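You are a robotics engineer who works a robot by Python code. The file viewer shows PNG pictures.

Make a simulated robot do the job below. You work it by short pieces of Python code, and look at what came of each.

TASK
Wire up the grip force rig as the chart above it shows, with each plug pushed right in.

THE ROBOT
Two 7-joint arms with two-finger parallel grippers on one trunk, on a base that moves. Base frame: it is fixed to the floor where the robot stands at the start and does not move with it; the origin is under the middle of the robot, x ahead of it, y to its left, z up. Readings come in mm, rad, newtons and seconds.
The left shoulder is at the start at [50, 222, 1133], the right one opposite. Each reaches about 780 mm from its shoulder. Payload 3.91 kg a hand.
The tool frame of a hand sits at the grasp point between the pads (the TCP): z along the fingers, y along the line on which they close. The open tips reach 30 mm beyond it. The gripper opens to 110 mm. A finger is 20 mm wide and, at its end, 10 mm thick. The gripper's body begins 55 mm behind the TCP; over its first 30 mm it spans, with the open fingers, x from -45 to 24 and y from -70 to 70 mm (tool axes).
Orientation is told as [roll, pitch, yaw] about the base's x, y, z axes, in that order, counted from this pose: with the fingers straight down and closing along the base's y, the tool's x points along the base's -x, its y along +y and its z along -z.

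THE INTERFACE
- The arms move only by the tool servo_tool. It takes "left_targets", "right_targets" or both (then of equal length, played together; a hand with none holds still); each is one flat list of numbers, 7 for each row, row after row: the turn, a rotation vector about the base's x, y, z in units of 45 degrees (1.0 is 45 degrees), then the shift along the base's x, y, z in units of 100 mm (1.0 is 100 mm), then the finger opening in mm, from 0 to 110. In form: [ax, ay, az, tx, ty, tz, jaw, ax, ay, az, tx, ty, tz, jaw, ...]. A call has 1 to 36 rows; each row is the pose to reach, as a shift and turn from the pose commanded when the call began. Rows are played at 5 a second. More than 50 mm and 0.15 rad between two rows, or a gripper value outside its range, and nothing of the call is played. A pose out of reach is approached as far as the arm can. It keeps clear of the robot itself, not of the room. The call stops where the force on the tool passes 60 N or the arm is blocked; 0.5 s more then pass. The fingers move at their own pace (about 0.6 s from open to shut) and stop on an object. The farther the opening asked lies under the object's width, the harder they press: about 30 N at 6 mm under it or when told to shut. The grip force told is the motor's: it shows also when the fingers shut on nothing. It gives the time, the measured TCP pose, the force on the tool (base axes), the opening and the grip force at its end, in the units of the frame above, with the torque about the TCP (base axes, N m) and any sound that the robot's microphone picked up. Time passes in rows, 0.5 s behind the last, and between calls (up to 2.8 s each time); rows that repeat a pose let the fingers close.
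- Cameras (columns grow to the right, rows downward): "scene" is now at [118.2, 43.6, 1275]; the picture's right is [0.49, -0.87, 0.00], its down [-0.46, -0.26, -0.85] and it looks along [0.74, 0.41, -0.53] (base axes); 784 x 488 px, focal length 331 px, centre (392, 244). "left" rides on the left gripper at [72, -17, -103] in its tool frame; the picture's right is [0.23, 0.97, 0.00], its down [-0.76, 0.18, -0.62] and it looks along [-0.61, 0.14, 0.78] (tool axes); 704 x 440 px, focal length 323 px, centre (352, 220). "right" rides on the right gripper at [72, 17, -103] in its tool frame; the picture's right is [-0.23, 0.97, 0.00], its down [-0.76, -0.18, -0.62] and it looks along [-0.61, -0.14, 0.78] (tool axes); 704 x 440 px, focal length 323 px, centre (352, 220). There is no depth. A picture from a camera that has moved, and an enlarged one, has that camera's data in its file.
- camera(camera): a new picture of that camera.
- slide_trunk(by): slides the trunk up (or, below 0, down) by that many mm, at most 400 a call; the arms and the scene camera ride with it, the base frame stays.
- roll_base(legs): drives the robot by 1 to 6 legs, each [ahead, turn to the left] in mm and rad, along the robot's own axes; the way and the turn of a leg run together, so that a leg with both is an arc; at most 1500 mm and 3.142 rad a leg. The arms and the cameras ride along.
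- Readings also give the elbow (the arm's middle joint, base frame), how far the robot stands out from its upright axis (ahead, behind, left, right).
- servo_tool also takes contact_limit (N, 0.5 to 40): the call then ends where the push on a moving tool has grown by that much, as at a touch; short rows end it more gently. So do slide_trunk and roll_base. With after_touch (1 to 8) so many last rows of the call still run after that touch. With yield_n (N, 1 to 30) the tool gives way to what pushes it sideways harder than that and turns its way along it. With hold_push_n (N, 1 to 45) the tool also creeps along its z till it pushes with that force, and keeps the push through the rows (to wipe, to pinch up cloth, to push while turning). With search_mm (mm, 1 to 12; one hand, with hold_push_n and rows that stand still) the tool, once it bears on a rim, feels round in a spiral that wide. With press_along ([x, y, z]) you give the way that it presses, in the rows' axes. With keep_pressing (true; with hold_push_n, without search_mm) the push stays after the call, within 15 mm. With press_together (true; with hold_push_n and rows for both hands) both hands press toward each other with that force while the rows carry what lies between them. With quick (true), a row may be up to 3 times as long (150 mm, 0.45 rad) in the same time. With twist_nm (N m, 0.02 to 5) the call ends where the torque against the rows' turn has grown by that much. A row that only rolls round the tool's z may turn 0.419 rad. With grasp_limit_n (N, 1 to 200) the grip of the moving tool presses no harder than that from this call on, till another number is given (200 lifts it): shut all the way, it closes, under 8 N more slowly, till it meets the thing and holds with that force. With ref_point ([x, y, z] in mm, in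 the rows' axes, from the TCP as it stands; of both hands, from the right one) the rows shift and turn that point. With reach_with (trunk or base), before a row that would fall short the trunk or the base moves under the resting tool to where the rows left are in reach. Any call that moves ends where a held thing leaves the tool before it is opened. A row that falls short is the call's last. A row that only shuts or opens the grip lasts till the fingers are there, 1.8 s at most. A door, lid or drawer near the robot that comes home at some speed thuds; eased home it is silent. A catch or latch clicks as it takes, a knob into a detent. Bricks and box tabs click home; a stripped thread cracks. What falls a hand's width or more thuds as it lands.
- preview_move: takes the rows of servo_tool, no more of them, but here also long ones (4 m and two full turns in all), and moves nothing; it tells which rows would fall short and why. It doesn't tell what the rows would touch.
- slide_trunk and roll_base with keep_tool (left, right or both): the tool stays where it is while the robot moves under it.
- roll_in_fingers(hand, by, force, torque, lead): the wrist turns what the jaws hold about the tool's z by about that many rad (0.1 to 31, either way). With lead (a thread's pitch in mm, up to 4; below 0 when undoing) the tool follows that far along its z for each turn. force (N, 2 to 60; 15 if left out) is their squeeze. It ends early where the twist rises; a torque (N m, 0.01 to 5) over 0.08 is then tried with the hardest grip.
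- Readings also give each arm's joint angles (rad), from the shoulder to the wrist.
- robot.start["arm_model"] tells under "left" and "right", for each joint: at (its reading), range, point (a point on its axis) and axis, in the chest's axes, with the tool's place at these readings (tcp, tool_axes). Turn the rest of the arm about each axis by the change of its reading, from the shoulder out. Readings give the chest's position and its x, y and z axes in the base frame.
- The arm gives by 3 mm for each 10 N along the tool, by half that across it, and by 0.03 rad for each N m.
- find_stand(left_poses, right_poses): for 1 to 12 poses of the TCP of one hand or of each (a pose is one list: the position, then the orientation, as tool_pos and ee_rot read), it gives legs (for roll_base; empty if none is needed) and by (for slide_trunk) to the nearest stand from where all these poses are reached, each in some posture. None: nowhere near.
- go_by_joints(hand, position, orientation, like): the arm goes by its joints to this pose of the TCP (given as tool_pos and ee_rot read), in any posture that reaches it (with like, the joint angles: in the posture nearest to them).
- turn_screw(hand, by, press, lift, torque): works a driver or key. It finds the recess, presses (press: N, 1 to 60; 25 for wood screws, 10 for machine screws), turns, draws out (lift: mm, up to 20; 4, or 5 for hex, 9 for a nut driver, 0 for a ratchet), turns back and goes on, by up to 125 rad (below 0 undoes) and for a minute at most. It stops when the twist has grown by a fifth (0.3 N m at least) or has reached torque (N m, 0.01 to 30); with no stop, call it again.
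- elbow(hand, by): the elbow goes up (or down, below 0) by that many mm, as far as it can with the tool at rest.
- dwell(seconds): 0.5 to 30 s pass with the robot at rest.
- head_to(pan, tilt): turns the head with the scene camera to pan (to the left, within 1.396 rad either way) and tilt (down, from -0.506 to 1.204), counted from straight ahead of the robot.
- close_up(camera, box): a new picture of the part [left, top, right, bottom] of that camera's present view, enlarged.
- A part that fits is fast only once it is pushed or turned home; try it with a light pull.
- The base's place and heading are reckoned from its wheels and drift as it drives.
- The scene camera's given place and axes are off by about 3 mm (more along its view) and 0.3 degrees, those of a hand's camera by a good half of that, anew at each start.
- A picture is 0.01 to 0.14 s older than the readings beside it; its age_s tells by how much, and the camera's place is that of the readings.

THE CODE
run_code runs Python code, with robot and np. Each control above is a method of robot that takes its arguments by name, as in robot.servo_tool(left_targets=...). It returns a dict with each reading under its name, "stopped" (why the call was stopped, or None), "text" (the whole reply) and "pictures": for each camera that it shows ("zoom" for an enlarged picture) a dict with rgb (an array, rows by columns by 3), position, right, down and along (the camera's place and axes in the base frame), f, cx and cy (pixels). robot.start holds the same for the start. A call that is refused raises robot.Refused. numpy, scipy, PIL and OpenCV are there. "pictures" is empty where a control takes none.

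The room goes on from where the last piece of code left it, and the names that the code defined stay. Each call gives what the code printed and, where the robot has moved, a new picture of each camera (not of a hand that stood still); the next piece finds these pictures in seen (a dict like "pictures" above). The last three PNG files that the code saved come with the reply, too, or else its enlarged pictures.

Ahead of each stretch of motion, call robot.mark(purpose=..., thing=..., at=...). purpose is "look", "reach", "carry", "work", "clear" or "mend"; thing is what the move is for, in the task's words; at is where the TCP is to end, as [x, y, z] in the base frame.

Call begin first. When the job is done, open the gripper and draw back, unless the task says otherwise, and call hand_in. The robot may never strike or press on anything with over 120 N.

Request:
begin()

```text
The code runs in /workdir/runs/start0.
clock: 0.0
left_tool_pos: [218.7, 263.2, 1154.2]
left_ee_rot: [-0.001, 0.0, 0.0]
left_contact_force: [0.0, -0.3, 0.9]
left_ft_torque: [0.02, 0.0, -0.02]
left_gripper_width: 110.0
left_grip_force: 0.0
left_joint angles: [0.325, 2.189, 0.4, 2.313, -0.628, 1.639, -2.34]
left_elbow: [8.8, 459.8, 1306.4]
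right_tool_pos: [335.4, 65.7, 1144.9]
right_ee_rot: [0.001, -0.001, 0.001]
right_contact_force: [0.3, -0.8, -0.6]
right_ft_torque: [0.03, -0.02, -0.02]
right_gripper_width: 109.9
right_grip_force: 0.1
right_joint angles: [1.934, 0.017, -1.279, 1.515, 1.934, -1.869, 1.607]
right_elbow: [325.2, -210.1, 1243.7]
trunk travel left (down, up): [-375.0, 107.0]
robot x, y, heading: [-1.3, -0.7, 0.001]
stands out: [395.0, 293.0, 534.0, 293.0]
chest position: [-1.4, 0.2, 1132.7]
chest axes: [[1.0, 0.0, 0.0], [0.0, 1.0, 0.0], [0.0, 0.0, 1.0]]
head pan, tilt: [0.508, 0.559]
at 0 s; pictures: scene, right, left
```

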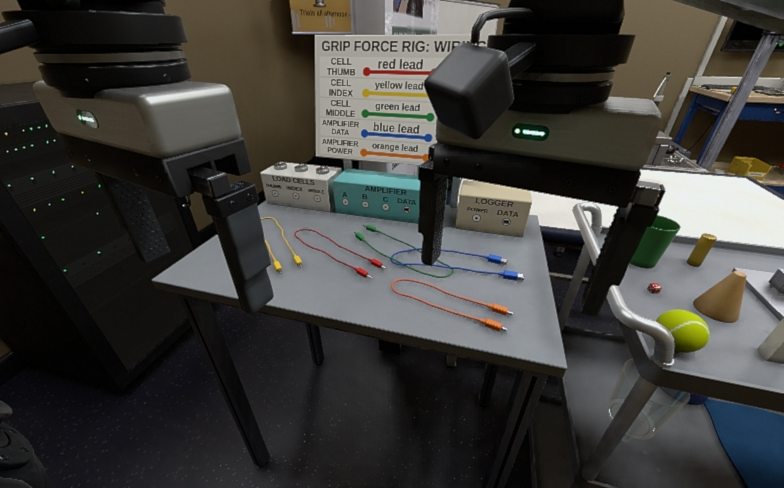

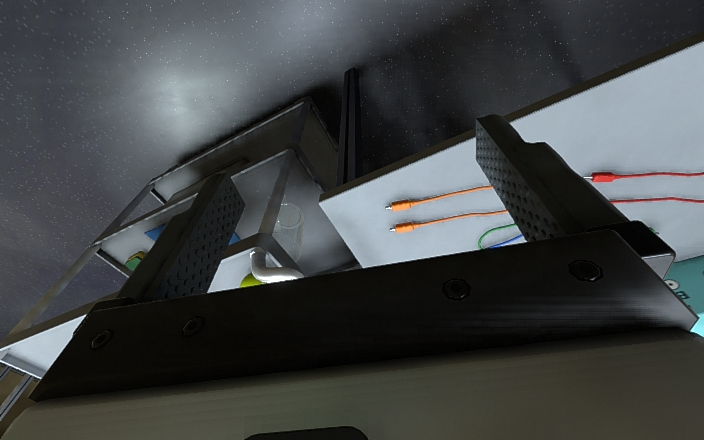

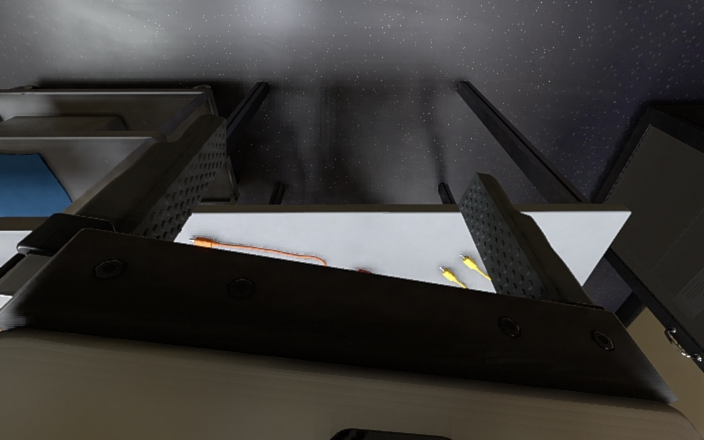

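```python
import os, json
from PIL import Image
print(os.getcwd())
s=robot.start
for k,v in s.items():
    if k not in('pictures','text'): print(k, v)
for k,p in s['pictures'].items():
    print(k,{a:b for a,b in p.items() if a!='rgb'})
def cu(cam,box,name):
    r=robot.close_up(camera=cam,box=box)
    p=r['pictures']['zoom']
    Image.fromarray(np.array(p['rgb']).astype(np.uint8)).save(name+'.png')
    return p
z1=cu('scene',[300,20,500,175],'z1')
z2=cu('scene',[250,140,450,240],'z2')
z3=cu('scene',[250,200,550,350],'z3')
print({a:b for a,b in z1.items() if a!='rgb'}, z1['rgb'].shape)
```

```text
/workdir/runs/start0
stopped None
clock 0.0
left_tool_pos [218.7, 263.2, 1154.2]
left_ee_rot [-0.001, 0.0, 0.0]
left_contact_force [0.0, -0.3, 0.9]
left_ft_torque [0.02, 0.0, -0.02]
left_gripper_width 110.0
left_grip_force 0.0
left_joint angles [0.325, 2.189, 0.4, 2.313, -0.628, 1.639, -2.34]
left_elbow [8.8, 459.8, 1306.4]
right_tool_pos [335.4, 65.7, 1144.9]
right_ee_rot [0.001, -0.001, 0.001]
right_contact_force [0.3, -0.8, -0.6]
right_ft_torque [0.03, -0.02, -0.02]
right_gripper_width 109.9
right_grip_force 0.1
right_joint angles [1.934, 0.017, -1.279, 1.515, 1.934, -1.869, 1.607]
right_elbow [325.2, -210.1, 1243.7]
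trunk travel left (down, up) [-375.0, 107.0]
robot x, y, heading [-1.3, -0.7, 0.001]
stands out [395.0, 293.0, 534.0, 293.0]
chest position [-1.4, 0.2, 1132.7]
chest axes [[1.0, 0.0, 0.0], [0.0, 1.0, 0.0], [0.0, 0.0, 1.0]]
head pan, tilt [0.508, 0.559]
arm_model {'left': {'at': [0.32533, 2.18934, 0.39933, 2.31169, -0.62884, 1.63817, -2.34066], 'range': [[-1.15192, 2.96706], [-0.40143, 2.56563], [-2.56563, 2.56563], [0.03491, 2.51327], [-2.86234, 2.86234], [-2.00713, 2.00713], [-3.00197, 3.00197]], 'point': [[50.0, 157.8, 0.0], [50.0, 222.2, 0.0], [33.4, 295.0, 49.1], [10.3, 460.2, 175.4], [82.0, 403.1, 197.8], [218.0, 262.9, 211.1], [218.0, 262.9, 156.1]], 'axis': [[0.0, -1.0, 0.0], [0.9475, 0.0, 0.3197], [0.1854, -0.8147, -0.5495], [0.6084, 0.5343, -0.5869], [-0.6945, 0.7163, -0.0679], [0.7179, 0.6961, 0.0], [-0.0004, 0.0004, 1.0]], 'slides': [False, False, False, False, False, False, False], 'tcp': [218.0, 262.8, 21.1], 'tool_axes': [[-1.0, -0.0002, -0.0004], [-0.0002, 1.0, -0.0004], [0.0004, -0.0004, -1.0]]}, 'right': {'at': [1.9333, 0.01693, -1.27845, 1.51564, 1.93313, -1.86942, 1.60815], 'range': [[-1.15192, 2.96706], [-0.40143, 2.56563], [-2.56563, 2.56563], [0.03491, 2.51327], [-2.86234, 2.86234], [-2.00713, 2.00713], [-3.00197, 3.00197]], 'point': [[50.0, -157.8, 0.0], [50.0, -222.2, 0.0], [133.5, -223.7, 31.7], [326.5, -208.1, 111.0], [342.0, -121.5, 144.9], [335.1, 65.5, 202.5], [335.1, 65.6, 147.5]], 'axis': [[0.0, -1.0, 0.0], [0.3546, 0.0, -0.935], [0.9349, -0.0169, 0.3545], [-0.3441, -0.2881, 0.8936], [-0.0353, 0.9551, 0.2943], [0.9993, 0.037, 0.0001], [0.0001, 0.0001, -1.0]], 'slides': [False, False, False, False, False, False, False], 'tcp': [335.1, 65.6, 12.5], 'tool_axes': [[-1.0, 0.0003, -0.0001], [0.0003, 1.0, 0.0001], [0.0001, 0.0001, -1.0]]}}
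scene {'position': array([ 118.2,   43.6, 1275. ]), 'right': array([ 0.4865, -0.8737,  0.    ]), 'down': array([-0.463 , -0.2578, -0.848 ]), 'along': array([ 0.7409,  0.4126, -0.53  ]), 'f': 330.6, 'cx': 392.0, 'cy': 244.0, 'age_s': 0.022}
right {'position': array([ 262.6,   81.3, 1250.2]), 'right': array([ 2.272e-01,  9.739e-01, -1.000e-04]), 'down': array([ 0.7615, -0.1776,  0.6234]), 'along': array([ 0.607 , -0.1417, -0.7819]), 'f': 322.6, 'cx': 352.0, 'cy': 220.0, 'age_s': 0.036}
left {'position': array([ 145.6,  246.3, 1259.2]), 'right': array([-2.274e-01,  9.738e-01, -1.000e-04]), 'down': array([0.7616, 0.178 , 0.623 ]), 'along': array([ 0.6068,  0.1415, -0.7822]), 'f': 322.6, 'cx': 352.0, 'cy': 220.0, 'age_s': 0.039}
{'position': array([ 118.2,   43.6, 1275. ]), 'right': array([ 0.4865, -0.8737,  0.    ]), 'down': array([-0.463 , -0.2578, -0.848 ]), 'along': array([ 0.7409,  0.4126, -0.53  ]), 'f': 1040.7, 'cx': 366.8, 'cy': 705.2, 'age_s': 0.022} (488, 784, 3)
at 0 s; pictures: z1.png, z2.png, z3.png
```

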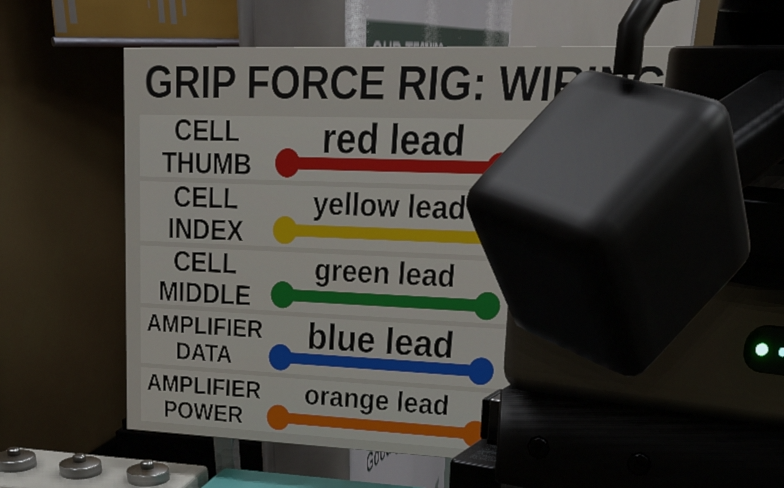

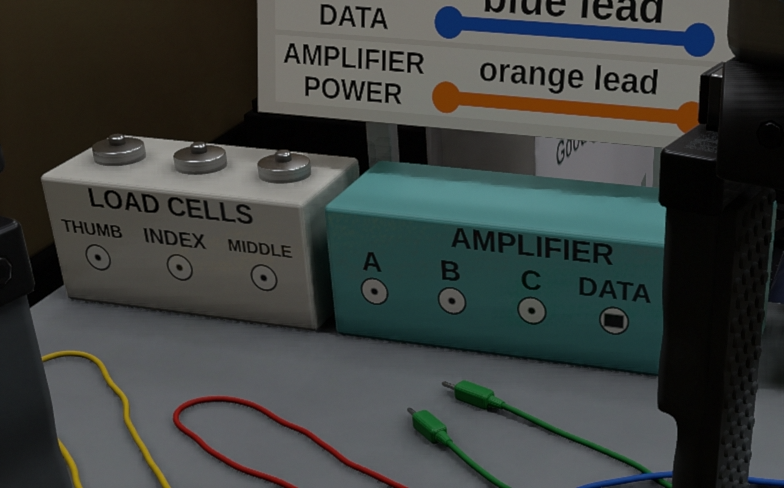

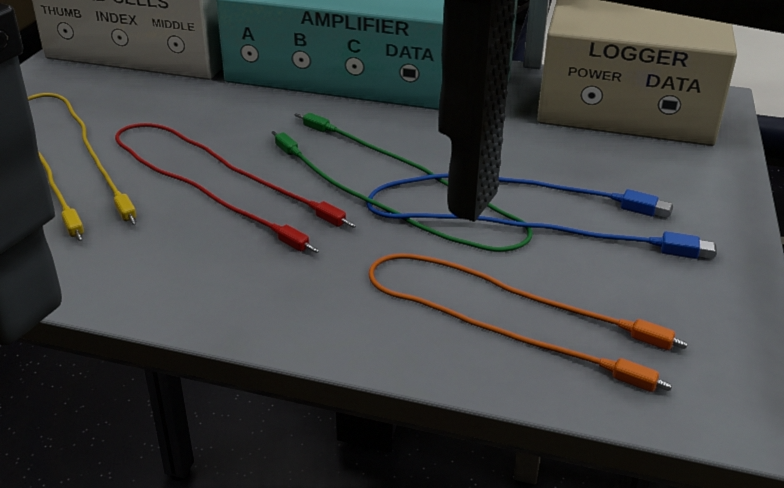

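```python
import cv2
from scipy.spatial.transform import Rotation as Rot
np.set_printoptions(precision=1,suppress=True,linewidth=160)
def ray(p,u,v):
    d=np.array(p['along'])+np.array(p['right'])*(u-p['cx'])/p['f']+np.array(p['down'])*(v-p['cy'])/p['f']
    return np.array(p['position'],float),d/np.linalg.norm(d)
def onz(p,u,v,z):
    o,d=ray(p,u,v); return o+d*(z-o[2])/d[2]
def onplane(p,u,v,p0,n):
    o,d=ray(p,u,v); return o+d*np.dot(np.array(p0)-o,n)/np.dot(d,n)
def tri(obs):
    A=np.zeros((3,3));b=np.zeros(3);rs=[]
    for p,u,v in obs:
        o,d=ray(p,u,v);M=np.eye(3)-np.outer(d,d);A+=M;b+=M@o;rs.append((o,M))
    x=np.linalg.solve(A,b)
    return x,np.array([np.linalg.norm(M@(x-o)) for o,M in rs])
def proj(p,X):
    d=np.array(X,float)-np.array(p['position'])
    z=d@np.array(p['along'])
    return np.array([p['cx']+p['f']*(d@np.array(p['right']))/z,p['cy']+p['f']*(d@np.array(p['down']))/z])
S0=s['pictures']['scene'];R0=s['pictures']['right'];L0=s['pictures']['left']
print('corner R',tri([(S0,566,369),(R0,319,203)]))
print('corner L',tri([(S0,152,280),(L0,631,211)]))
print('orange1',tri([(z3,636,375),(R0,401,206)]))
print('orange2',tri([(z3,653,335),(R0,404,228)]))
print('red1',tri([(z3,293,238),(R0,603,177)]))
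print('y1',tri([(z3,73,222),(L0,470,263)]))
print('y2',tri([(z3,125,207),(L0,449,275)]))
```

```text
corner R (array([524.9, -29.4, 855.5]), array([1.8, 1.8]))
corner L (array([358. , 775.1, 827.6]), array([2.4, 2.4]))
orange1 (array([557.1,  88.8, 858.2]), array([0.8, 0.8]))
orange2 (array([601.6,  88. , 857.3]), array([1.2, 1.2]))
red1 (array([568.4, 366.6, 861.9]), array([1.5, 1.5]))
y1 (array([518.1, 557.4, 841.6]), array([0.6, 0.6]))
y2 (array([553.4, 530.4, 845.3]), array([1., 1.]))
at 0 s; pictures: none, as the robot has not moved
```

```python
Z=850
for n,(p,u,v) in dict(cR=(S0,566,369),cL=(S0,152,280),backR=(z3,751,90),cellL=(z2,68,298),cellR=(z2,318,329),ampL=(z2,336,333),ampMid=(z2,655,374),logL=(z3,538,121),logR=(z3,714,143)).items():
    print(n,onz(p,u,v,Z))
for n,(p,u,v) in dict(y1=(z3,73,222),y2=(z3,125,207),r1=(z3,293,238),r2=(z3,330,213),g1=(z3,286,144),g2=(z3,316,122),b1=(z3,640,203),b2=(z3,681,246),o1=(z3,636,375),o2=(z3,653,335)).items():
    print(n,onz(p,u,v,Z+6))
a=cu('scene',[470,245,550,295],'z1')
a=cu('scene',[340,215,420,285],'z2')
a=cu('scene',[440,175,540,240],'z3')
```

```text
cR [528.8 -28.7 850. ]
cL [348.5 739.3 850. ]
backR [1039.9   90.1  850. ]
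cellL [729.4 813.8 850. ]
cellR [780.4 612.7 850. ]
ampL [781.6 597.2 850. ]
ampMid [838.  366.9 850. ]
logL [863.7 266.5 850. ]
logR [904.9 103.4 850. ]
y1 [504.1 540.  856. ]
y2 [541.2 517.5 856. ]
r1 [574.1 369.3 856. ]
r2 [618.2 361.4 856. ]
g1 [694.4 456.9 856. ]
g2 [744.3 454.7 856. ]
b1 [759.2 138.3 856. ]
b2 [715.   94.6 856. ]
o1 [559.   89.8 856. ]
o2 [602.3  89.3 856. ]
at 0 s; pictures: z1.png, z2.png, z3.png
```

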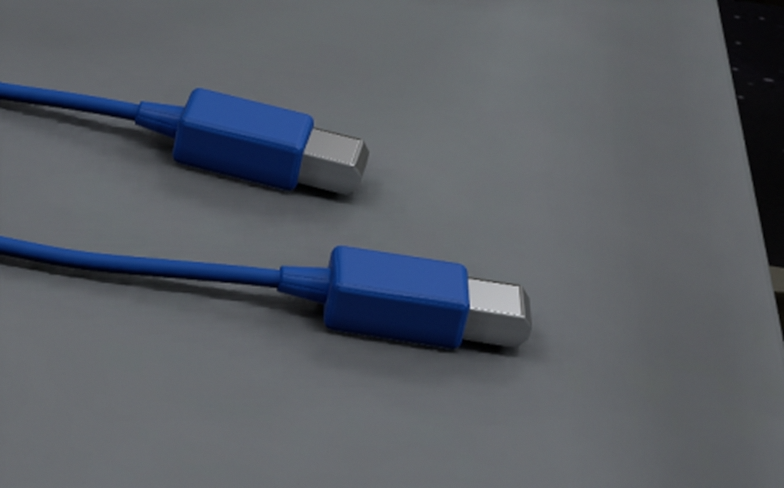

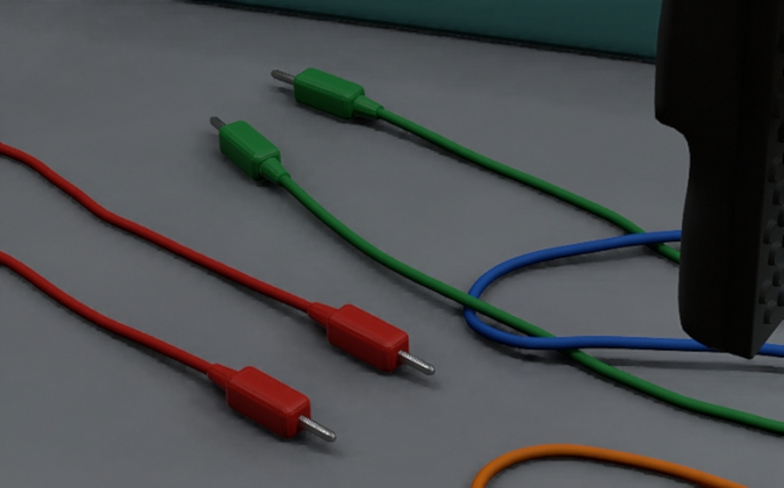

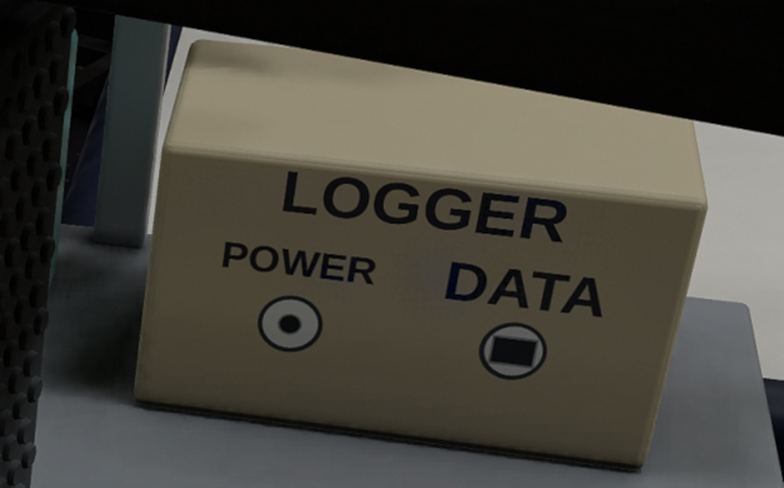

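```python
for n,(u,v) in dict(rack=(125,388),rack2=(0,385),thing=(45,470),thing2=(10,410),legFL=(262,466),legBL=(318,363)).items():
    print(n,onz(S0,u,v,0))
TH=np.radians(13.4); O=np.array([529,-29,0.]); U=np.array([np.cos(TH),np.sin(TH),0]);V=np.array([-np.sin(TH),np.cos(TH),0])
def uv(X): d=np.array(X)-O; return np.array([d@U,d@V,X[2]])
fp=O+U*392
for n,(p,u,v) in dict(TH=(z2,98,257),IN=(z2,180,267),MI=(z2,263,277),A=(z2,374,291),B=(z2,452,300),C=(z2,532,311),D=(z2,614,321),LP=(z3,591,95),LD=(z3,669,105),top=(z2,330,210),topc=(z2,42,175)).items():
    print(n,uv(onplane(p,u,v,fp,U)))
for n,(a,b) in dict(y1=((69,210),(80,238)),y2=((119,195),(134,222)),r1=((278,231),(317,251)),r2=((314,205),(353,226)),g1=((298,153),(273,131)),g2=((331,128),(296,116)),b1=((622,199),(670,210)),b2=((662,242),(715,250)),o1=((612,367),(669,387)),o2=((632,328),(685,345))).items():
    A=uv(onz(z3,*a,856));B=uv(onz(z3,*b,856));d=B-A
    print(n,A,B,round(np.degrees(np.arctan2(d[1],d[0])),1),round(np.linalg.norm(d),1))
AM=s['arm_model']
def fk(hand,q,full=False):
    m=AM[hand];R=np.eye(3);t=np.zeros(3);pts=[];axs=[]
    for i in range(7):
        a=np.array(m['axis'][i]);a=a/np.linalg.norm(a);p=np.array(m['point'][i])
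        pts.append(R@p+t);axs.append(R@a)
        Ri=Rot.from_rotvec(a*(q[i]-m['at'][i])).as_matrix()
        t=R@(p-Ri@p)+t;R=R@Ri
    P=R@np.array(m['tcp'])+t;T=R@np.array(m['tool_axes']).T
    return (P,T,np.array(pts),np.array(axs)) if full else (P,T)
print(fk('left',s['left_joint angles']),fk('right',[0,0,0,0,0,0,0],True))
```

```text
rack [ 325.6 1469.7    0. ]
rack2 [  70.4 1957.7    0. ]
thing [  19.1 1368.8    0. ]
thing2 [  46.5 1768.     0. ]
legFL [395.  719.7   0. ]
legBL [828.6 830.3   0. ]
TH [392.  740.4 887. ]
IN [392.  671.9 887.1]
MI [392.  604.8 887.2]
A [392.  518.3 887. ]
B [392.  459.7 887.4]
C [392.  401.4 886.5]
D [392.  343.3 886.6]
LP [392.  162.4 887.2]
LD [392.   89.8 886.7]
top [392.  546.4 944.6]
topc [392.  773.9 947.5]
y1 [121.9 572.  856. ] [ 89.8 541.8 856. ] -136.7 44.1
y2 [153.4 542.9 856. ] [121.2 510.8 856. ] -135.1 45.5
r1 [141.7 392.  856. ] [125.3 353.  856. ] -112.8 42.3
r2 [184.7 375.8 856. ] [164.8 335.3 856. ] -116.1 45.2
g1 [261.1 417.8 856. ] [293.3 455.2 856. ] 49.3 49.4
g2 [314.2 402.7 856. ] [327.8 443.9 856. ] 71.8 43.4
b1 [264.8 124.4 856. ] [258.9  84.9 856. ] -98.5 39.9
b2 [210.9  91.6 856. ] [211.4  51.4 856. ] -89.3 40.2
o1 [ 59.8 124.1 856. ] [ 51.6  87.9 856. ] -102.8 37.2
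o2 [102.  112.3 856. ] [ 94.5  76.9 856. ] -102.0 36.1
(array([217.5, 262.7,  20.8]), array([[-1.,  0., -0.],
       [ 0.,  1.,  0.],
       [ 0.,  0., -1.]])) (array([  50. , -222.2, -775.5]), array([[-1., -0., -0.],
       [-0.,  1.,  0.],
       [ 0.,  0., -1.]]), array([[  50. , -157.8,    0. ],
       [  50. , -222.2,    0. ],
       [  50. , -222.2,  -89.3],
       [  70. , -222.1, -297.6],
       [  50. , -222.2, -389.7],
       [  49.9, -222.2, -585.5],
       [  50. , -222.2, -640.5]]), array([[ 0., -1.,  0.],
       [-1.,  0.,  0.],
       [-0.,  0., -1.],
       [ 0., -1.,  0.],
       [-0.,  0., -1.],
       [ 0., -1., -0.],
       [-0.,  0., -1.]]))
at 0 s; pictures: none, as the robot has not moved
```

```python
from scipy.optimize import least_squares
RD=np.diag([-1.,1,-1])
def Rz(a): return Rot.from_rotvec([0,0,a]).as_matrix()
def Ry(a): return Rot.from_rotvec([0,a,0]).as_matrix()
def toolR(yaw,tilt): return Rz(yaw)@Ry(-tilt)@RD   # fingers lean forward by tilt
RNG=np.array(AM['left']['range'])
def ik(hand,P,T,q0,it=60,w=0.15):
    q=np.array(q0,float);mid=RNG.mean(1);hw=(RNG[:,1]-RNG[:,0])/2
    for k in range(it):
        p,t,pts,ax=fk(hand,q,True)
        e=np.r_[(P-p)/300,Rot.from_matrix(T@t.T).as_rotvec()]
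        J=np.vstack([np.cross(ax,p-pts).T/300,ax.T])
        Ji=J.T@np.linalg.inv(J@J.T+1e-3*np.eye(6))
        n=np.linalg.svd(J)[2][-1]
        x=(q-mid)/hw
        dq=Ji@e+(n*(n@(-w*x**5)) if k<it-8 else 0)
        m=np.abs(dq).max()
        if m>0.3:dq*=0.3/m
        q=np.clip(q+dq,RNG[:,0],RNG[:,1])
    p,t=fk(hand,q)
    err=np.linalg.norm(P-p)+300*np.linalg.norm(Rot.from_matrix(T@t.T).as_rotvec())
    return q,err,np.min(np.minimum(q-RNG[:,0],RNG[:,1]-q))
print(toolR(0,0.4))
plugs=dict(y1=(111,562,-137),y2=(142,532,-135),r1=(136,378,-113),r2=(177,361,-116),g1=(272,431,49),g2=(319,417,72),b1=(262,110,-98),b2=(211,78,-89),o1=(57,110,-103),o2=(99,98,-102))
socks=dict(TH=740,IN=672,MI=605,A=518,B=460,C=401,D=343,P=285,LP=162,LD=90)
seeds={'left':[[0.6,0.6,0.3,1.3,0,0,0],[0.6,1.0,0.8,1.3,-0.5,-1.2,0],[0.6,1.0,0.8,1.3,1.5,1.2,-1]],'right':[[0.6,0.6,-0.3,1.3,0,-1,0],[0.6,1.0,-0.8,1.3,0.5,-1.2,0],[0.6,1.0,-0.8,1.3,-1.5,1.2,1]]}
def test(u0,v0,h,tilt,hand,u,v,z,yaw,seed):
    T=toolR(np.radians(yaw),tilt);P=np.array([u-u0,v-v0,z-h])-T[:,2]*25
    return ik(hand,P,T,seed,it=40)
import time;t0=time.time()
np.set_printoptions(precision=2)
for tilt in (0.35,):
  for u0,h in((-250,1133),(-300,1133)):
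    print('==',tilt,u0,h)
    for n,(u,v,yaw) in plugs.items():
        out=[]
        for hand in('left','right'):
            rs=[test(u0,400,h,tilt,hand,u,v,856,yaw,sd) for sd in seeds[hand]]
            out.append([round(r[2],2) if r[1]<3 else None for r in rs])
        print(n,out)
    for n,v in socks.items():
        out=[]
        for hand in('left','right'):
            rs=[test(u0,400,h,tilt,hand,375,v,887,0,sd) for sd in seeds[hand]]
            out.append([round(r[2],2) if r[1]<3 else None for r in rs])
        print(n,out)
print(time.time()-t0)
```

```text
[[-0.9  0.   0.4]
 [ 0.   1.   0. ]
 [-0.4  0.  -0.9]]
== 0.35 -250 1133
y1 [[np.float64(0.05), None, None], [None, None, None]]
y2 [[None, None, None], [None, None, None]]
r1 [[np.float64(0.55), None, None], [None, None, np.float64(0.38)]]
r2 [[np.float64(0.57), None, None], [None, None, np.float64(0.35)]]
g1 [[np.float64(0.01), np.float64(0.01), None], [np.float64(0.47), np.float64(0.57), None]]
g2 [[None, np.float64(0.0), None], [np.float64(0.49), np.float64(0.53), np.float64(0.33)]]
b1 [[None, None, None], [np.float64(0.05), None, np.float64(0.38)]]
b2 [[None, None, None], [np.float64(0.05), np.float64(0.09), np.float64(0.37)]]
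o1 [[None, None, None], [None, np.float64(0.05), np.float64(0.23)]]
o2 [[None, None, None], [None, np.float64(0.06), np.float64(0.26)]]
TH [[np.float64(0.41), np.float64(0.29), np.float64(0.1)], [None, None, None]]
IN [[np.float64(0.34), np.float64(0.26), None], [None, None, None]]
MI [[np.float64(0.29), np.float64(0.26), None], [None, None, None]]
A [[np.float64(0.3), np.float64(0.28), None], [None, None, None]]
B [[np.float64(0.3), np.float64(0.26), None], [np.float64(0.06), np.float64(0.1), None]]
C [[np.float64(0.19), np.float64(0.17), None], [np.float64(0.26), np.float64(0.34), None]]
D [[np.float64(0.03), np.float64(0.03), None], [np.float64(0.38), np.float64(0.48), None]]
P [[None, None, None], [np.float64(0.34), np.float64(0.46), None]]
LP [[None, None, None], [np.float64(0.34), np.float64(0.5), None]]
LD [[None, None, None], [np.float64(0.38), np.float64(0.53), None]]
== 0.35 -300 1133
y1 [[np.float64(0.0), None, None], [None, None, None]]
y2 [[np.float64(0.45), None, None], [None, None, None]]
r1 [[np.float64(0.57), None, None], [None, None, np.float64(0.34)]]
r2 [[np.float64(0.57), None, None], [None, None, np.float64(0.31)]]
g1 [[np.float64(0.1), np.float64(0.12), None], [np.float64(0.44), np.float64(0.49), None]]
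g2 [[None, None, None], [np.float64(0.29), np.float64(0.31), np.float64(0.34)]]
b1 [[None, None, None], [np.float64(0.1), np.float64(0.01), np.float64(0.4)]]
b2 [[None, None, None], [np.float64(0.07), np.float64(0.04), np.float64(0.41)]]
o1 [[None, None, None], [None, np.float64(0.06), np.float64(0.27)]]
o2 [[None, None, None], [None, np.float64(0.06), np.float64(0.3)]]
TH [[np.float64(0.55), np.float64(0.51), np.float64(0.29)], [None, None, None]]
IN [[np.float64(0.49), np.float64(0.46), np.float64(0.13)], [None, None, None]]
MI [[np.float64(0.47), np.float64(0.39), np.float64(0.0)], [None, None, None]]
A [[np.float64(0.32), np.float64(0.28), None], [None, None, None]]
B [[np.float64(0.19), np.float64(0.17), None], [None, None, None]]
C [[None, None, None], [None, None, None]]
D [[None, None, None], [np.float64(0.24), np.float64(0.3), None]]
P [[None, None, None], [np.float64(0.38), np.float64(0.48), None]]
LP [[None, None, None], [np.float64(0.49), np.float64(0.58), None]]
LD [[None, None, None], [np.float64(0.53), np.float64(0.61), None]]
11.276089906692505
at 0 s; pictures: none, as the robot has not moved
```

```python
print(fk('left',[0]*7,True))
def ikall(hand,P,T,n=72):
    # all postures by elbow swivel; chest frame
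    sg=1 if hand=='left' else -1
    _,T0,pts,ax=fk(hand,[0]*7,True); ax=np.round(ax)
    Sh=np.array([50,sg*222.2,0]);W=P-T[:,2]*190.
    d=W-Sh;L=np.linalg.norm(d)
    a=np.array([20,0,-297.6]);b=np.array([-20,0,-287.9])
    qs=np.linspace(0,2.6,261)
    Ls=np.linalg.norm(a+Rot.from_rotvec(np.outer(qs,ax[3])).apply(b),axis=1)
    i0=Ls.argmax()
    if L>Ls[i0] or L<Ls[-1]: return np.zeros((0,7))
    q4=np.interp(-L,-Ls[i0:],qs[i0:]);R4=Rot.from_rotvec(q4*ax[3])
    w0=a+R4.apply(b)
    Rb=Rot.align_vectors([d/L],[w0/L])[0]
    Rs=Rot.from_rotvec(np.outer(np.linspace(-np.pi,np.pi,n,endpoint=False),d/L))*Rb
    e=Rs.as_euler('YXZ')
    Rw=(Rs*R4).inv()*Rot.from_matrix(T@RD.T)
    f=Rw.as_euler('ZYZ')
    wrap=lambda x:(x+np.pi)%(2*np.pi)-np.pi
    out=[]
    for ee in (e,np.c_[e[:,0]+np.pi,np.pi-e[:,1],e[:,2]+np.pi]):
        for ff in (f,np.c_[f[:,0]+np.pi,-f[:,1],f[:,2]+np.pi]):
            q=np.c_[ee[:,0]*ax[0][1],ee[:,1]*ax[1][0],ee[:,2]*ax[2][2],np.full(n,q4),ff[:,0]*ax[4][2],ff[:,1]*ax[5][1],ff[:,2]*ax[6][2]]
            out.append(wrap(q))
    return np.vstack(out)
def marg(q): return np.minimum(q-RNG[:,0],RNG[:,1]-q).min(-1)
P,T=fk('left',AM['left']['at']);Q=ikall('left',P,T);print(Q[np.abs(Q-AM['left']['at']).sum(1).argmin()])
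P,T=fk('right',AM['right']['at']);Q=ikall('right',P,T);print(Q[np.abs(Q-AM['right']['at']).sum(1).argmin()])
def best(u0,v0,h,tilt,hand,u,v,z,yaw,br):
    T=toolR(np.radians(yaw),tilt);P=np.array([u-u0,v-v0,z-h])-T[:,2]*25
    Q=ikall(hand,P,T)
    Q=Q[Q[:,5]*br>0]
    if len(Q)==0: return -1,None
    m=marg(Q);return float(m.max()),Q[m.argmax()]
for tilt in (0.0,0.26,0.45):
  for u0,h in((-220,1133),(-270,1133),(-270,1200)):
    print('==',tilt,u0,h)
    for hand in('left','right'):
      for br in(1,-1):
        print(hand[0],br,' '.join('%s:%.2f'%(n,best(u0,400,h,tilt,hand,u,v,856,yaw,br)[0]) for n,(u,v,yaw) in plugs.items() if (n[0] in 'yrg' if hand=='left' else n[0] in 'gbo')),'|',' '.join('%s:%.2f'%(n,best(u0,400,h,tilt,hand,375,v,887,0,br)[0]) for n,v in socks.items() if (v>390 if hand=='left' else v<620)))
```

```text
(array([  50.09,  222.13, -775.63]), array([[-1., -0.,  0.],
       [-0.,  1.,  0.],
       [-0.,  0., -1.]]), array([[  50.  ,  157.8 ,    0.  ],
       [  50.  ,  222.2 ,    0.  ],
       [  49.98,  222.21,  -89.37],
       [  70.03,  222.14, -297.63],
       [  50.06,  222.18, -389.85],
       [  50.09,  222.16, -585.63],
       [  50.13,  222.16, -640.63]]), array([[ 0., -1.,  0.],
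       [ 1.,  0.,  0.],
       [-0., -0.,  1.],
       [ 0., -1., -0.],
       [-0., -0.,  1.],
       [-0., -1., -0.],
       [-0., -0.,  1.]]))
[ 0.32  2.18  0.41  2.31 -0.63  1.65 -2.33]
[ 1.95  0.02 -1.3   1.52  1.95 -1.85  1.6 ]
== 0.0 -220 1133
l 1 y1:0.28 y2:0.43 r1:0.32 r2:0.45 g1:0.63 g2:0.49 | TH:0.31 IN:0.21 MI:0.34 A:0.45 B:0.42 C:-1.00
l -1 y1:0.28 y2:0.43 r1:0.59 r2:0.54 g1:0.63 g2:0.49 | TH:0.61 IN:0.62 MI:0.63 A:0.58 B:0.42 C:-1.00
r 1 g1:0.12 g2:0.29 b1:0.65 b2:0.65 o1:0.10 o2:0.26 | MI:-1.00 A:-1.00 B:-1.00 C:-1.00 D:0.41 P:0.45 LP:0.28 LD:0.25
r -1 g1:0.45 g2:0.38 b1:0.63 b2:0.65 o1:0.10 o2:0.26 | MI:-1.00 A:-1.00 B:-1.00 C:-1.00 D:0.41 P:0.57 LP:0.61 LD:0.60
== 0.0 -270 1133
l 1 y1:0.48 y2:0.64 r1:0.45 r2:0.50 g1:0.53 g2:0.26 | TH:-1.00 IN:-1.00 MI:-1.00 A:-1.00 B:-1.00 C:-1.00
l -1 y1:0.48 y2:0.64 r1:0.58 r2:0.50 g1:0.53 g2:0.26 | TH:-1.00 IN:-1.00 MI:-1.00 A:-1.00 B:-1.00 C:-1.00
r 1 g1:0.09 g2:-1.00 b1:0.67 b2:0.67 o1:0.28 o2:0.45 | MI:-1.00 A:-1.00 B:-1.00 C:-1.00 D:-1.00 P:-1.00 LP:-1.00 LD:-1.00
r -1 g1:0.31 g2:-1.00 b1:0.67 b2:0.67 o1:0.28 o2:0.42 | MI:-1.00 A:-1.00 B:-1.00 C:-1.00 D:-1.00 P:-1.00 LP:-1.00 LD:-1.00
== 0.0 -270 1200
l 1 y1:0.56 y2:0.71 r1:0.47 r2:0.47 g1:0.49 g2:-1.00 | TH:-1.00 IN:-1.00 MI:-1.00 A:-1.00 B:-1.00 C:-1.00
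l -1 y1:0.56 y2:0.71 r1:0.57 r2:0.47 g1:0.49 g2:-1.00 | TH:-1.00 IN:-1.00 MI:-1.00 A:-1.00 B:-1.00 C:-1.00
r 1 g1:0.11 g2:-1.00 b1:0.75 b2:0.75 o1:0.36 o2:0.53 | MI:-1.00 A:-1.00 B:-1.00 C:-1.00 D:-1.00 P:-1.00 LP:-1.00 LD:-1.00
r -1 g1:0.26 g2:-1.00 b1:0.75 b2:0.75 o1:0.36 o2:0.46 | MI:-1.00 A:-1.00 B:-1.00 C:-1.00 D:-1.00 P:-1.00 LP:-1.00 LD:-1.00
== 0.26 -220 1133
l 1 y1:0.43 y2:0.56 r1:0.44 r2:0.60 g1:0.55 g2:0.36 | TH:0.26 IN:0.45 MI:0.60 A:0.74 B:0.63 C:0.45
l -1 y1:0.43 y2:0.56 r1:0.67 r2:0.68 g1:0.55 g2:0.36 | TH:0.82 IN:0.80 MI:0.79 A:0.75 B:0.63 C:0.45
r 1 g1:0.28 g2:0.33 b1:0.53 b2:0.53 o1:0.11 o2:0.27 | MI:-1.00 A:-1.00 B:0.21 C:0.44 D:0.62 P:0.74 LP:0.53 LD:0.35
r -1 g1:0.64 g2:0.60 b1:0.49 b2:0.53 o1:0.07 o2:0.17 | MI:-1.00 A:-1.00 B:0.21 C:0.44 D:0.62 P:0.75 LP:0.77 LD:0.79
== 0.26 -270 1133
l 1 y1:0.64 y2:0.70 r1:0.59 r2:0.62 g1:0.48 g2:0.06 | TH:0.34 IN:0.26 MI:0.40 A:0.51 B:0.45 C:0.17
l -1 y1:0.64 y2:0.70 r1:0.73 r2:0.62 g1:0.48 g2:0.06 | TH:0.78 IN:0.81 MI:0.80 A:0.62 B:0.45 C:0.17
r 1 g1:0.08 g2:0.42 b1:0.55 b2:0.55 o1:0.30 o2:0.47 | MI:-1.00 A:-1.00 B:-1.00 C:0.15 D:0.44 P:0.52 LP:0.33 LD:0.29
r -1 g1:0.56 g2:0.43 b1:0.55 b2:0.55 o1:0.15 o2:0.25 | MI:-1.00 A:-1.00 B:-1.00 C:0.15 D:0.44 P:0.62 LP:0.78 LD:0.79
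== 0.26 -270 1200
l 1 y1:0.72 y2:0.78 r1:0.62 r2:0.59 g1:0.45 g2:-1.00 | TH:0.34 IN:0.23 MI:0.38 A:0.49 B:0.39 C:-1.00
l -1 y1:0.72 y2:0.78 r1:0.71 r2:0.59 g1:0.45 g2:-1.00 | TH:0.68 IN:0.79 MI:0.79 A:0.58 B:0.39 C:-1.00
r 1 g1:0.10 g2:0.37 b1:0.64 b2:0.64 o1:0.39 o2:0.55 | MI:-1.00 A:-1.00 B:-1.00 C:-1.00 D:0.38 P:0.49 LP:0.31 LD:0.29
r -1 g1:0.52 g2:0.37 b1:0.64 b2:0.64 o1:0.20 o2:0.30 | MI:-1.00 A:-1.00 B:-1.00 C:-1.00 D:0.38 P:0.57 LP:0.81 LD:0.74
== 0.45 -220 1133
l 1 y1:0.55 y2:0.68 r1:0.58 r2:0.75 g1:0.47 g2:0.25 | TH:0.44 IN:0.65 MI:0.79 A:0.81 B:0.72 C:0.54
l -1 y1:0.55 y2:0.68 r1:0.67 r2:0.77 g1:0.47 g2:0.25 | TH:0.94 IN:0.90 MI:0.86 A:0.81 B:0.72 C:0.54
r 1 g1:0.46 g2:0.41 b1:0.47 b2:0.45 o1:0.16 o2:0.31 | MI:-1.00 A:0.08 B:0.33 C:0.53 D:0.71 P:0.81 LP:0.73 LD:0.54
r -1 g1:0.76 g2:0.73 b1:0.41 b2:0.44 o1:-0.04 o2:0.05 | MI:-1.00 A:0.08 B:0.33 C:0.53 D:0.71 P:0.81 LP:0.86 LD:0.90
== 0.45 -270 1133
l 1 y1:0.71 y2:0.70 r1:0.74 r2:0.69 g1:0.43 g2:-1.00 | TH:0.27 IN:0.48 MI:0.63 A:0.75 B:0.59 C:0.40
l -1 y1:0.71 y2:0.70 r1:0.82 r2:0.69 g1:0.43 g2:-1.00 | TH:0.96 IN:0.94 MI:0.91 A:0.76 B:0.59 C:0.40
r 1 g1:0.21 g2:0.51 b1:0.47 b2:0.49 o1:0.35 o2:0.41 | MI:-1.00 A:-1.00 B:0.13 C:0.40 D:0.59 P:0.74 LP:0.56 LD:0.37
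r -1 g1:0.69 g2:0.59 b1:0.47 b2:0.49 o1:0.02 o2:0.14 | MI:-1.00 A:-1.00 B:0.13 C:0.40 D:0.59 P:0.75 LP:0.90 LD:0.94
== 0.45 -270 1200
l 1 y1:0.74 y2:0.78 r1:0.78 r2:0.66 g1:0.40 g2:-1.00 | TH:0.26 IN:0.50 MI:0.65 A:0.72 B:0.56 C:0.36
l -1 y1:0.74 y2:0.78 r1:0.79 r2:0.66 g1:0.40 g2:-1.00 | TH:1.00 IN:1.01 MI:0.92 A:0.72 B:0.56 C:0.36
r 1 g1:0.21 g2:0.52 b1:0.53 b2:0.53 o1:0.45 o2:0.47 | MI:-1.00 A:-1.00 B:-1.00 C:0.35 D:0.55 P:0.71 LP:0.58 LD:0.37
r -1 g1:0.66 g2:0.53 b1:0.53 b2:0.53 o1:0.08 o2:0.17 | MI:-1.00 A:-1.00 B:-1.00 C:0.35 D:0.55 P:0.71 LP:0.98 LD:1.01
at 0 s; pictures: none, as the robot has not moved
```

```python
robot.mark(purpose='look',thing='floor and base before driving to the table',at=[335,66,1145])
r=robot.head_to(pan=0.0,tilt=1.1)
print(r['text'])
```

```text
clock: 1.4
left_tool_pos: [218.7, 263.2, 1154.2]
left_ee_rot: [-0.001, 0.0, 0.0]
left_contact_force: [-0.6, -0.5, -1.3]
left_ft_torque: [-0.02, -0.02, -0.04]
left_gripper_width: 110.0
left_grip_force: 0.2
left_joint angles: [0.325, 2.189, 0.4, 2.313, -0.628, 1.639, -2.34]
left_elbow: [8.8, 459.8, 1306.4]
right_tool_pos: [335.4, 65.7, 1144.9]
right_ee_rot: [0.001, -0.001, 0.001]
right_contact_force: [0.1, -0.5, 0.3]
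right_ft_torque: [0.0, -0.02, -0.04]
right_gripper_width: 109.9
right_grip_force: 0.1
right_joint angles: [1.934, 0.017, -1.279, 1.515, 1.934, -1.869, 1.607]
right_elbow: [325.2, -210.1, 1243.7]
trunk travel left (down, up): [-375.0, 107.0]
robot x, y, heading: [-1.3, -0.7, 0.001]
stands out: [395.0, 293.0, 534.0, 293.0]
chest position: [-1.4, 0.2, 1132.7]
chest axes: [[1.0, 0.0, 0.0], [0.0, 1.0, 0.0], [0.0, 0.0, 1.0]]
head pan, tilt: [-0.002, 1.1]
at 1 s; pictures: scene
```

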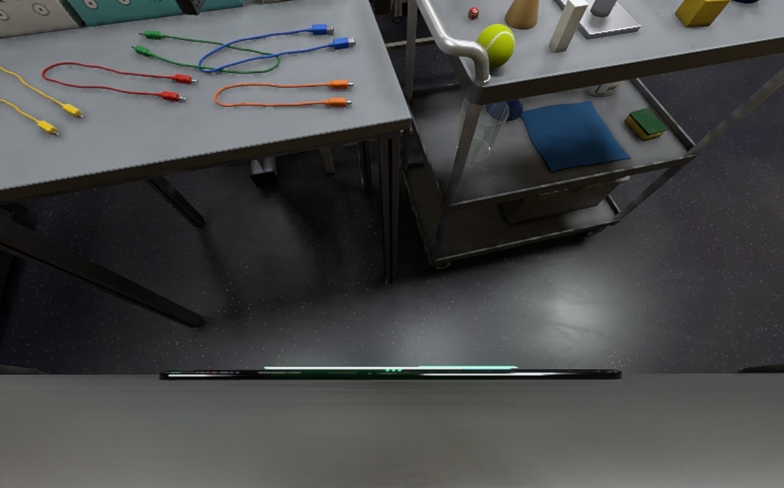

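```python
S1=seen['scene'];print({a:b for a,b in S1.items() if a!='rgb'})
print(onz(S1,392,366,850),onz(S1,392,366,300))
a=onz(S1,411,120,850);b=onz(S1,2,189,850);print(a,b,np.degrees(np.arctan2(a[0]-b[0],b[1]-a[1])))
tg=O+U*(-260)+V*400;d=tg[:2]-np.array([-1.3,-0.7]);ang=np.arctan2(d[1],d[0]);print(tg,ang,np.linalg.norm(d))
```

```text
{'position': array([ 103.1,   -0.1, 1232.6]), 'right': array([-0., -1.,  0.]), 'down': array([-0.89,  0.  , -0.45]), 'along': array([ 0.45, -0.  , -0.89]), 'f': 330.6, 'cx': 392.0, 'cy': 244.0, 'age_s': 0.019}
[148.23  -0.15 850.  ] [213.11  -0.22 300.  ]
[521.22 -31.06 850.  ] [386.13 552.96 850.  ] 13.023906421246231
[183.38 299.86   0.  ] 1.0198133899084685 352.76085470937335
at 1 s; pictures: none, as the robot has not moved
```

```python
robot.mark(purpose='reach',thing='stand in front of the grip force rig',at=[495,440,1145])
r=robot.roll_base(legs=[[0,1.019],[350,0],[0,-0.787]])
print(r['stopped'])
robot.mark(purpose='look',thing='wiring chart and rig',at=[495,440,1145])
r=robot.head_to(pan=0.0,tilt=0.62)
print(r['text'])
```

```text
None
clock: 9.7
left_tool_pos: [319.9, 599.7, 1154.6]
left_ee_rot: [0.0, 0.0, 0.24]
left_contact_force: [0.6, 0.9, 0.0]
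left_ft_torque: [-0.02, -0.01, -0.01]
left_gripper_width: 110.0
left_grip_force: 0.0
left_joint angles: [0.323, 2.189, 0.4, 2.311, -0.63, 1.639, -2.34]
left_elbow: [69.7, 742.7, 1307.4]
right_tool_pos: [479.5, 434.6, 1144.9]
right_ee_rot: [-0.001, 0.001, 0.238]
right_contact_force: [-0.3, 0.2, -1.0]
right_ft_torque: [-0.01, 0.0, 0.01]
right_gripper_width: 109.9
right_grip_force: 0.1
right_joint angles: [1.932, 0.017, -1.278, 1.515, 1.932, -1.869, 1.607]
right_elbow: [535.7, 168.7, 1245.4]
trunk travel left (down, up): [-375.0, 107.0]
robot x, y, heading: [172.2, 288.2, 0.242]
stands out: [395.0, 293.0, 534.0, 293.0]
chest position: [170.4, 292.2, 1132.9]
chest axes: [[0.9715, 0.2369, 0.0], [-0.2369, 0.9715, 0.0], [0.0, 0.0, 1.0]]
head pan, tilt: [-0.002, 0.62]
at 10 s; pictures: scene, right, left
```

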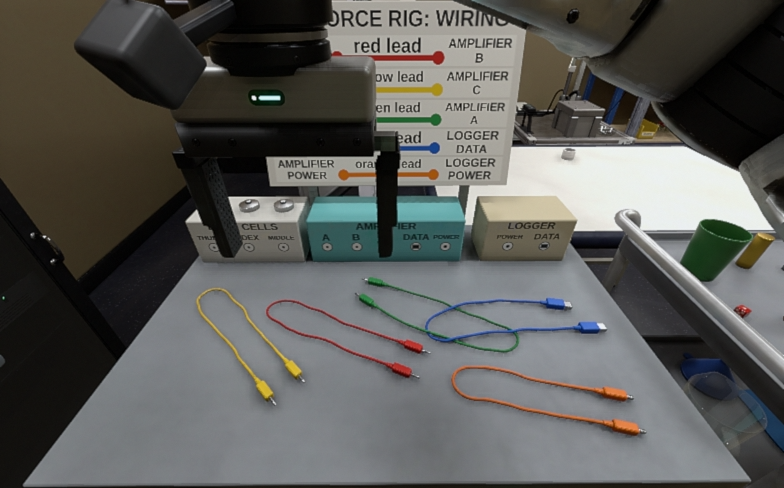

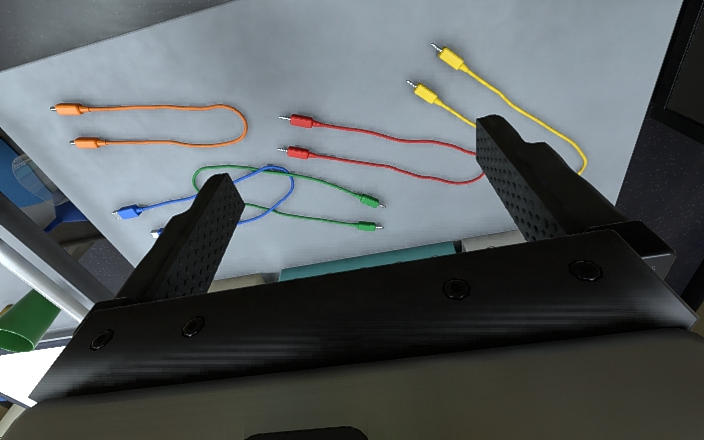

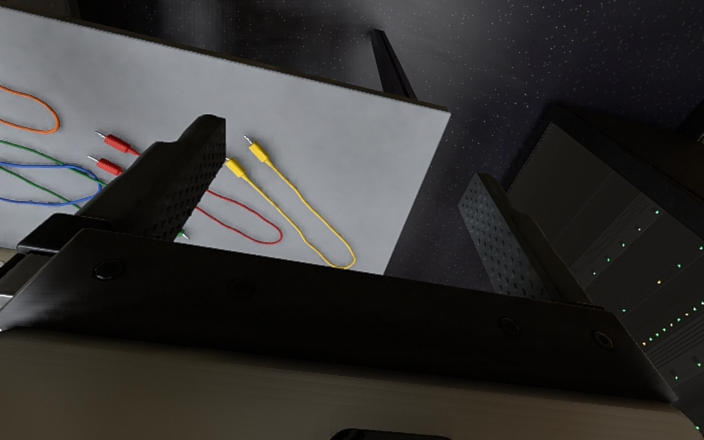

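```python
S2=seen['scene'];R2=seen['right'];L2=seen['left']
zc=cu('scene',[320,0,540,190],'z1')
zs=cu('scene',[300,190,480,270],'z2')
zx=cu('scene',[410,285,540,365],'z3')
```

```text
at 10 s; pictures: z1.png, z2.png, z3.png
```

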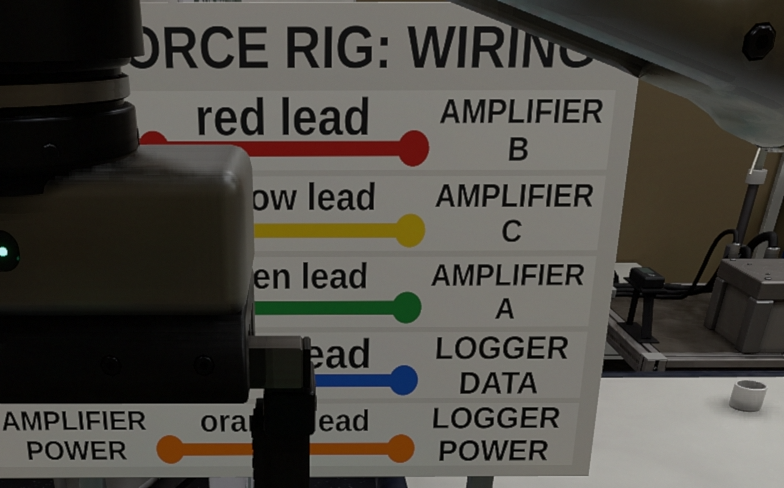

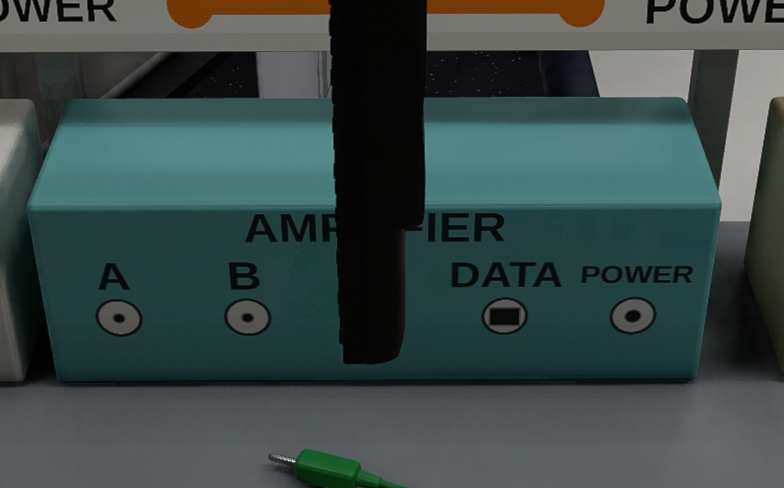

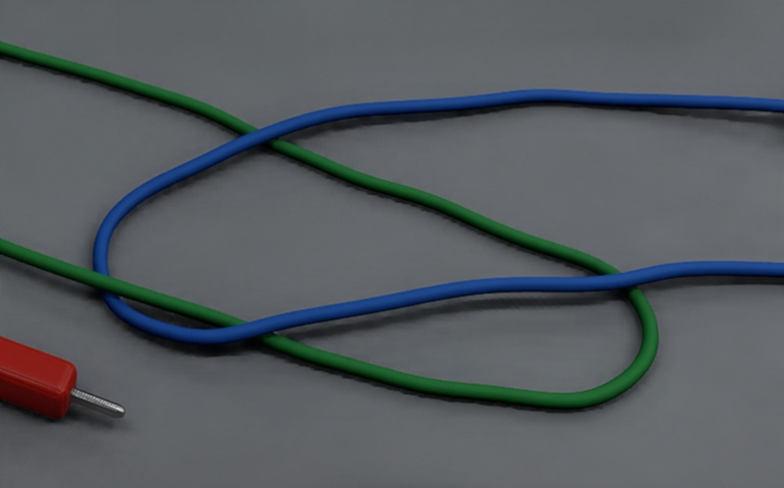

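```python
from PIL import ImageDraw
def zoom(cam,u,v,k=6,base=None):
    W,H=(784,488) if cam=='scene' else (704,440)
    w,h=W/k,H/k
    l=min(max(u-w/2,0),W-w);t=min(max(v-h/2,0),H-h)
    return robot.close_up(camera=cam,box=[float(l),float(t),float(l+w),float(t+h)])['pictures']['zoom']
def save(p,name,pts=None,lines=None,gain=1.0):
    im=Image.fromarray(np.clip(np.array(p['rgb'],float)*gain,0,255).astype(np.uint8));d=ImageDraw.Draw(im)
    for X in (pts if pts is not None else []):
        u,v=proj(p,X);d.line([u-5,v,u+5,v],fill=(255,0,255));d.line([u,v-5,u,v+5],fill=(255,0,255))
    for A,B in (lines if lines is not None else []):
        d.line([*proj(p,A),*proj(p,B)],fill=(255,0,255))
    im.save(name+'.png')
gS=zoom('scene',375,292);gR=zoom('right',365,213)
save(gS,'z1');save(gR,'z2')
rS=zoom('scene',410,360);save(rS,'z3');rR=zoom('right',300,137);rL=zoom('left',112,152)
print({a:b for a,b in gS.items() if a!='rgb'})
```

```text
{'position': array([ 294.2,  323. , 1269.6]), 'right': array([ 0.24, -0.97,  0.  ]), 'down': array([-0.56, -0.14, -0.81]), 'along': array([ 0.79,  0.19, -0.58]), 'f': 1981.7, 'cx': 493.9, 'cy': -43.8, 'age_s': 0.032}
at 10 s; pictures: z1.png, z2.png, z3.png
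```

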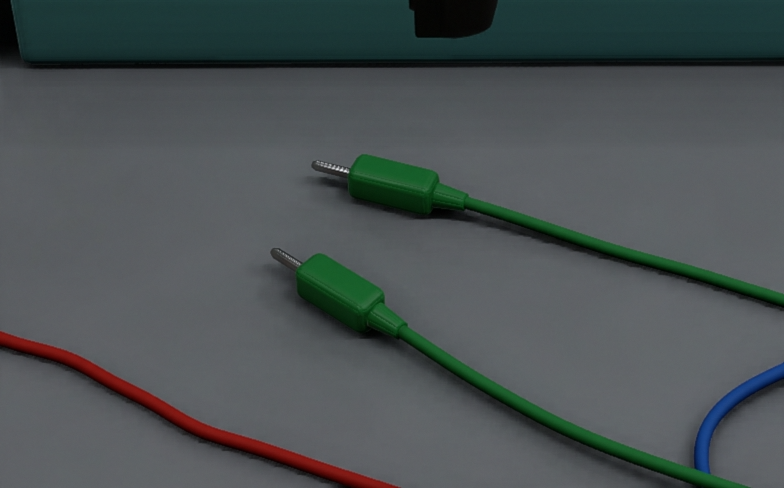

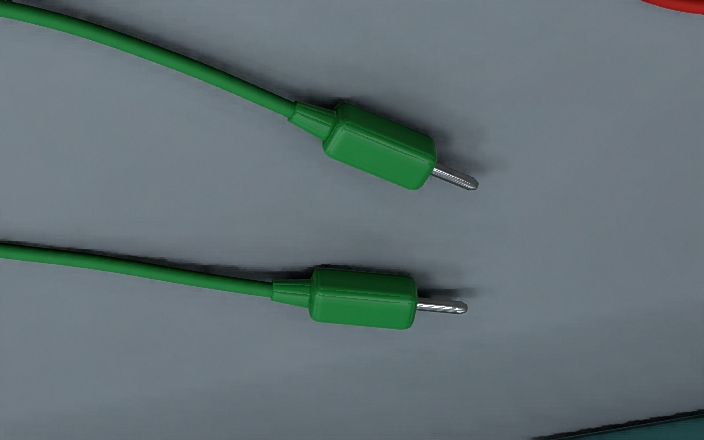

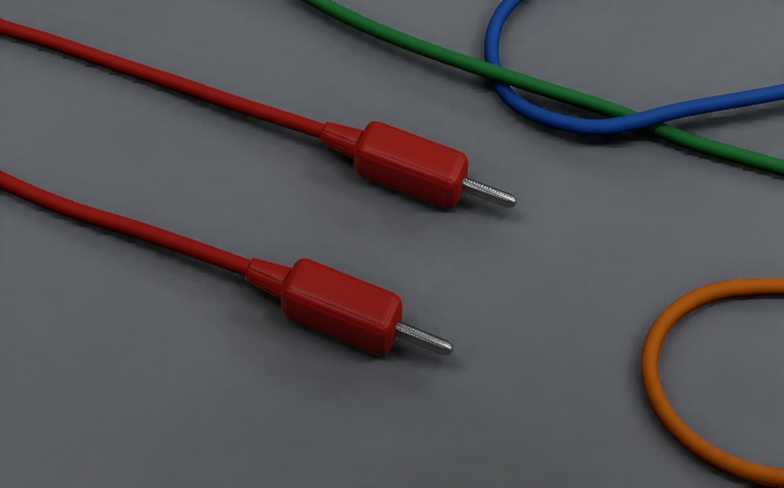

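```python
save(rR,'z1');save(rL,'z2')
yL=zoom('left',255,158);yR=zoom('right',435,75);yS=zoom('scene',280,382)
M=np.zeros((488,784+704,3),np.uint8);M[:,:784]=yS['rgb'];M[:440,784:]=yR['rgb']
save(yL,'z3')
```

```text
at 10 s; pictures: z1.png, z2.png, z3.png
```

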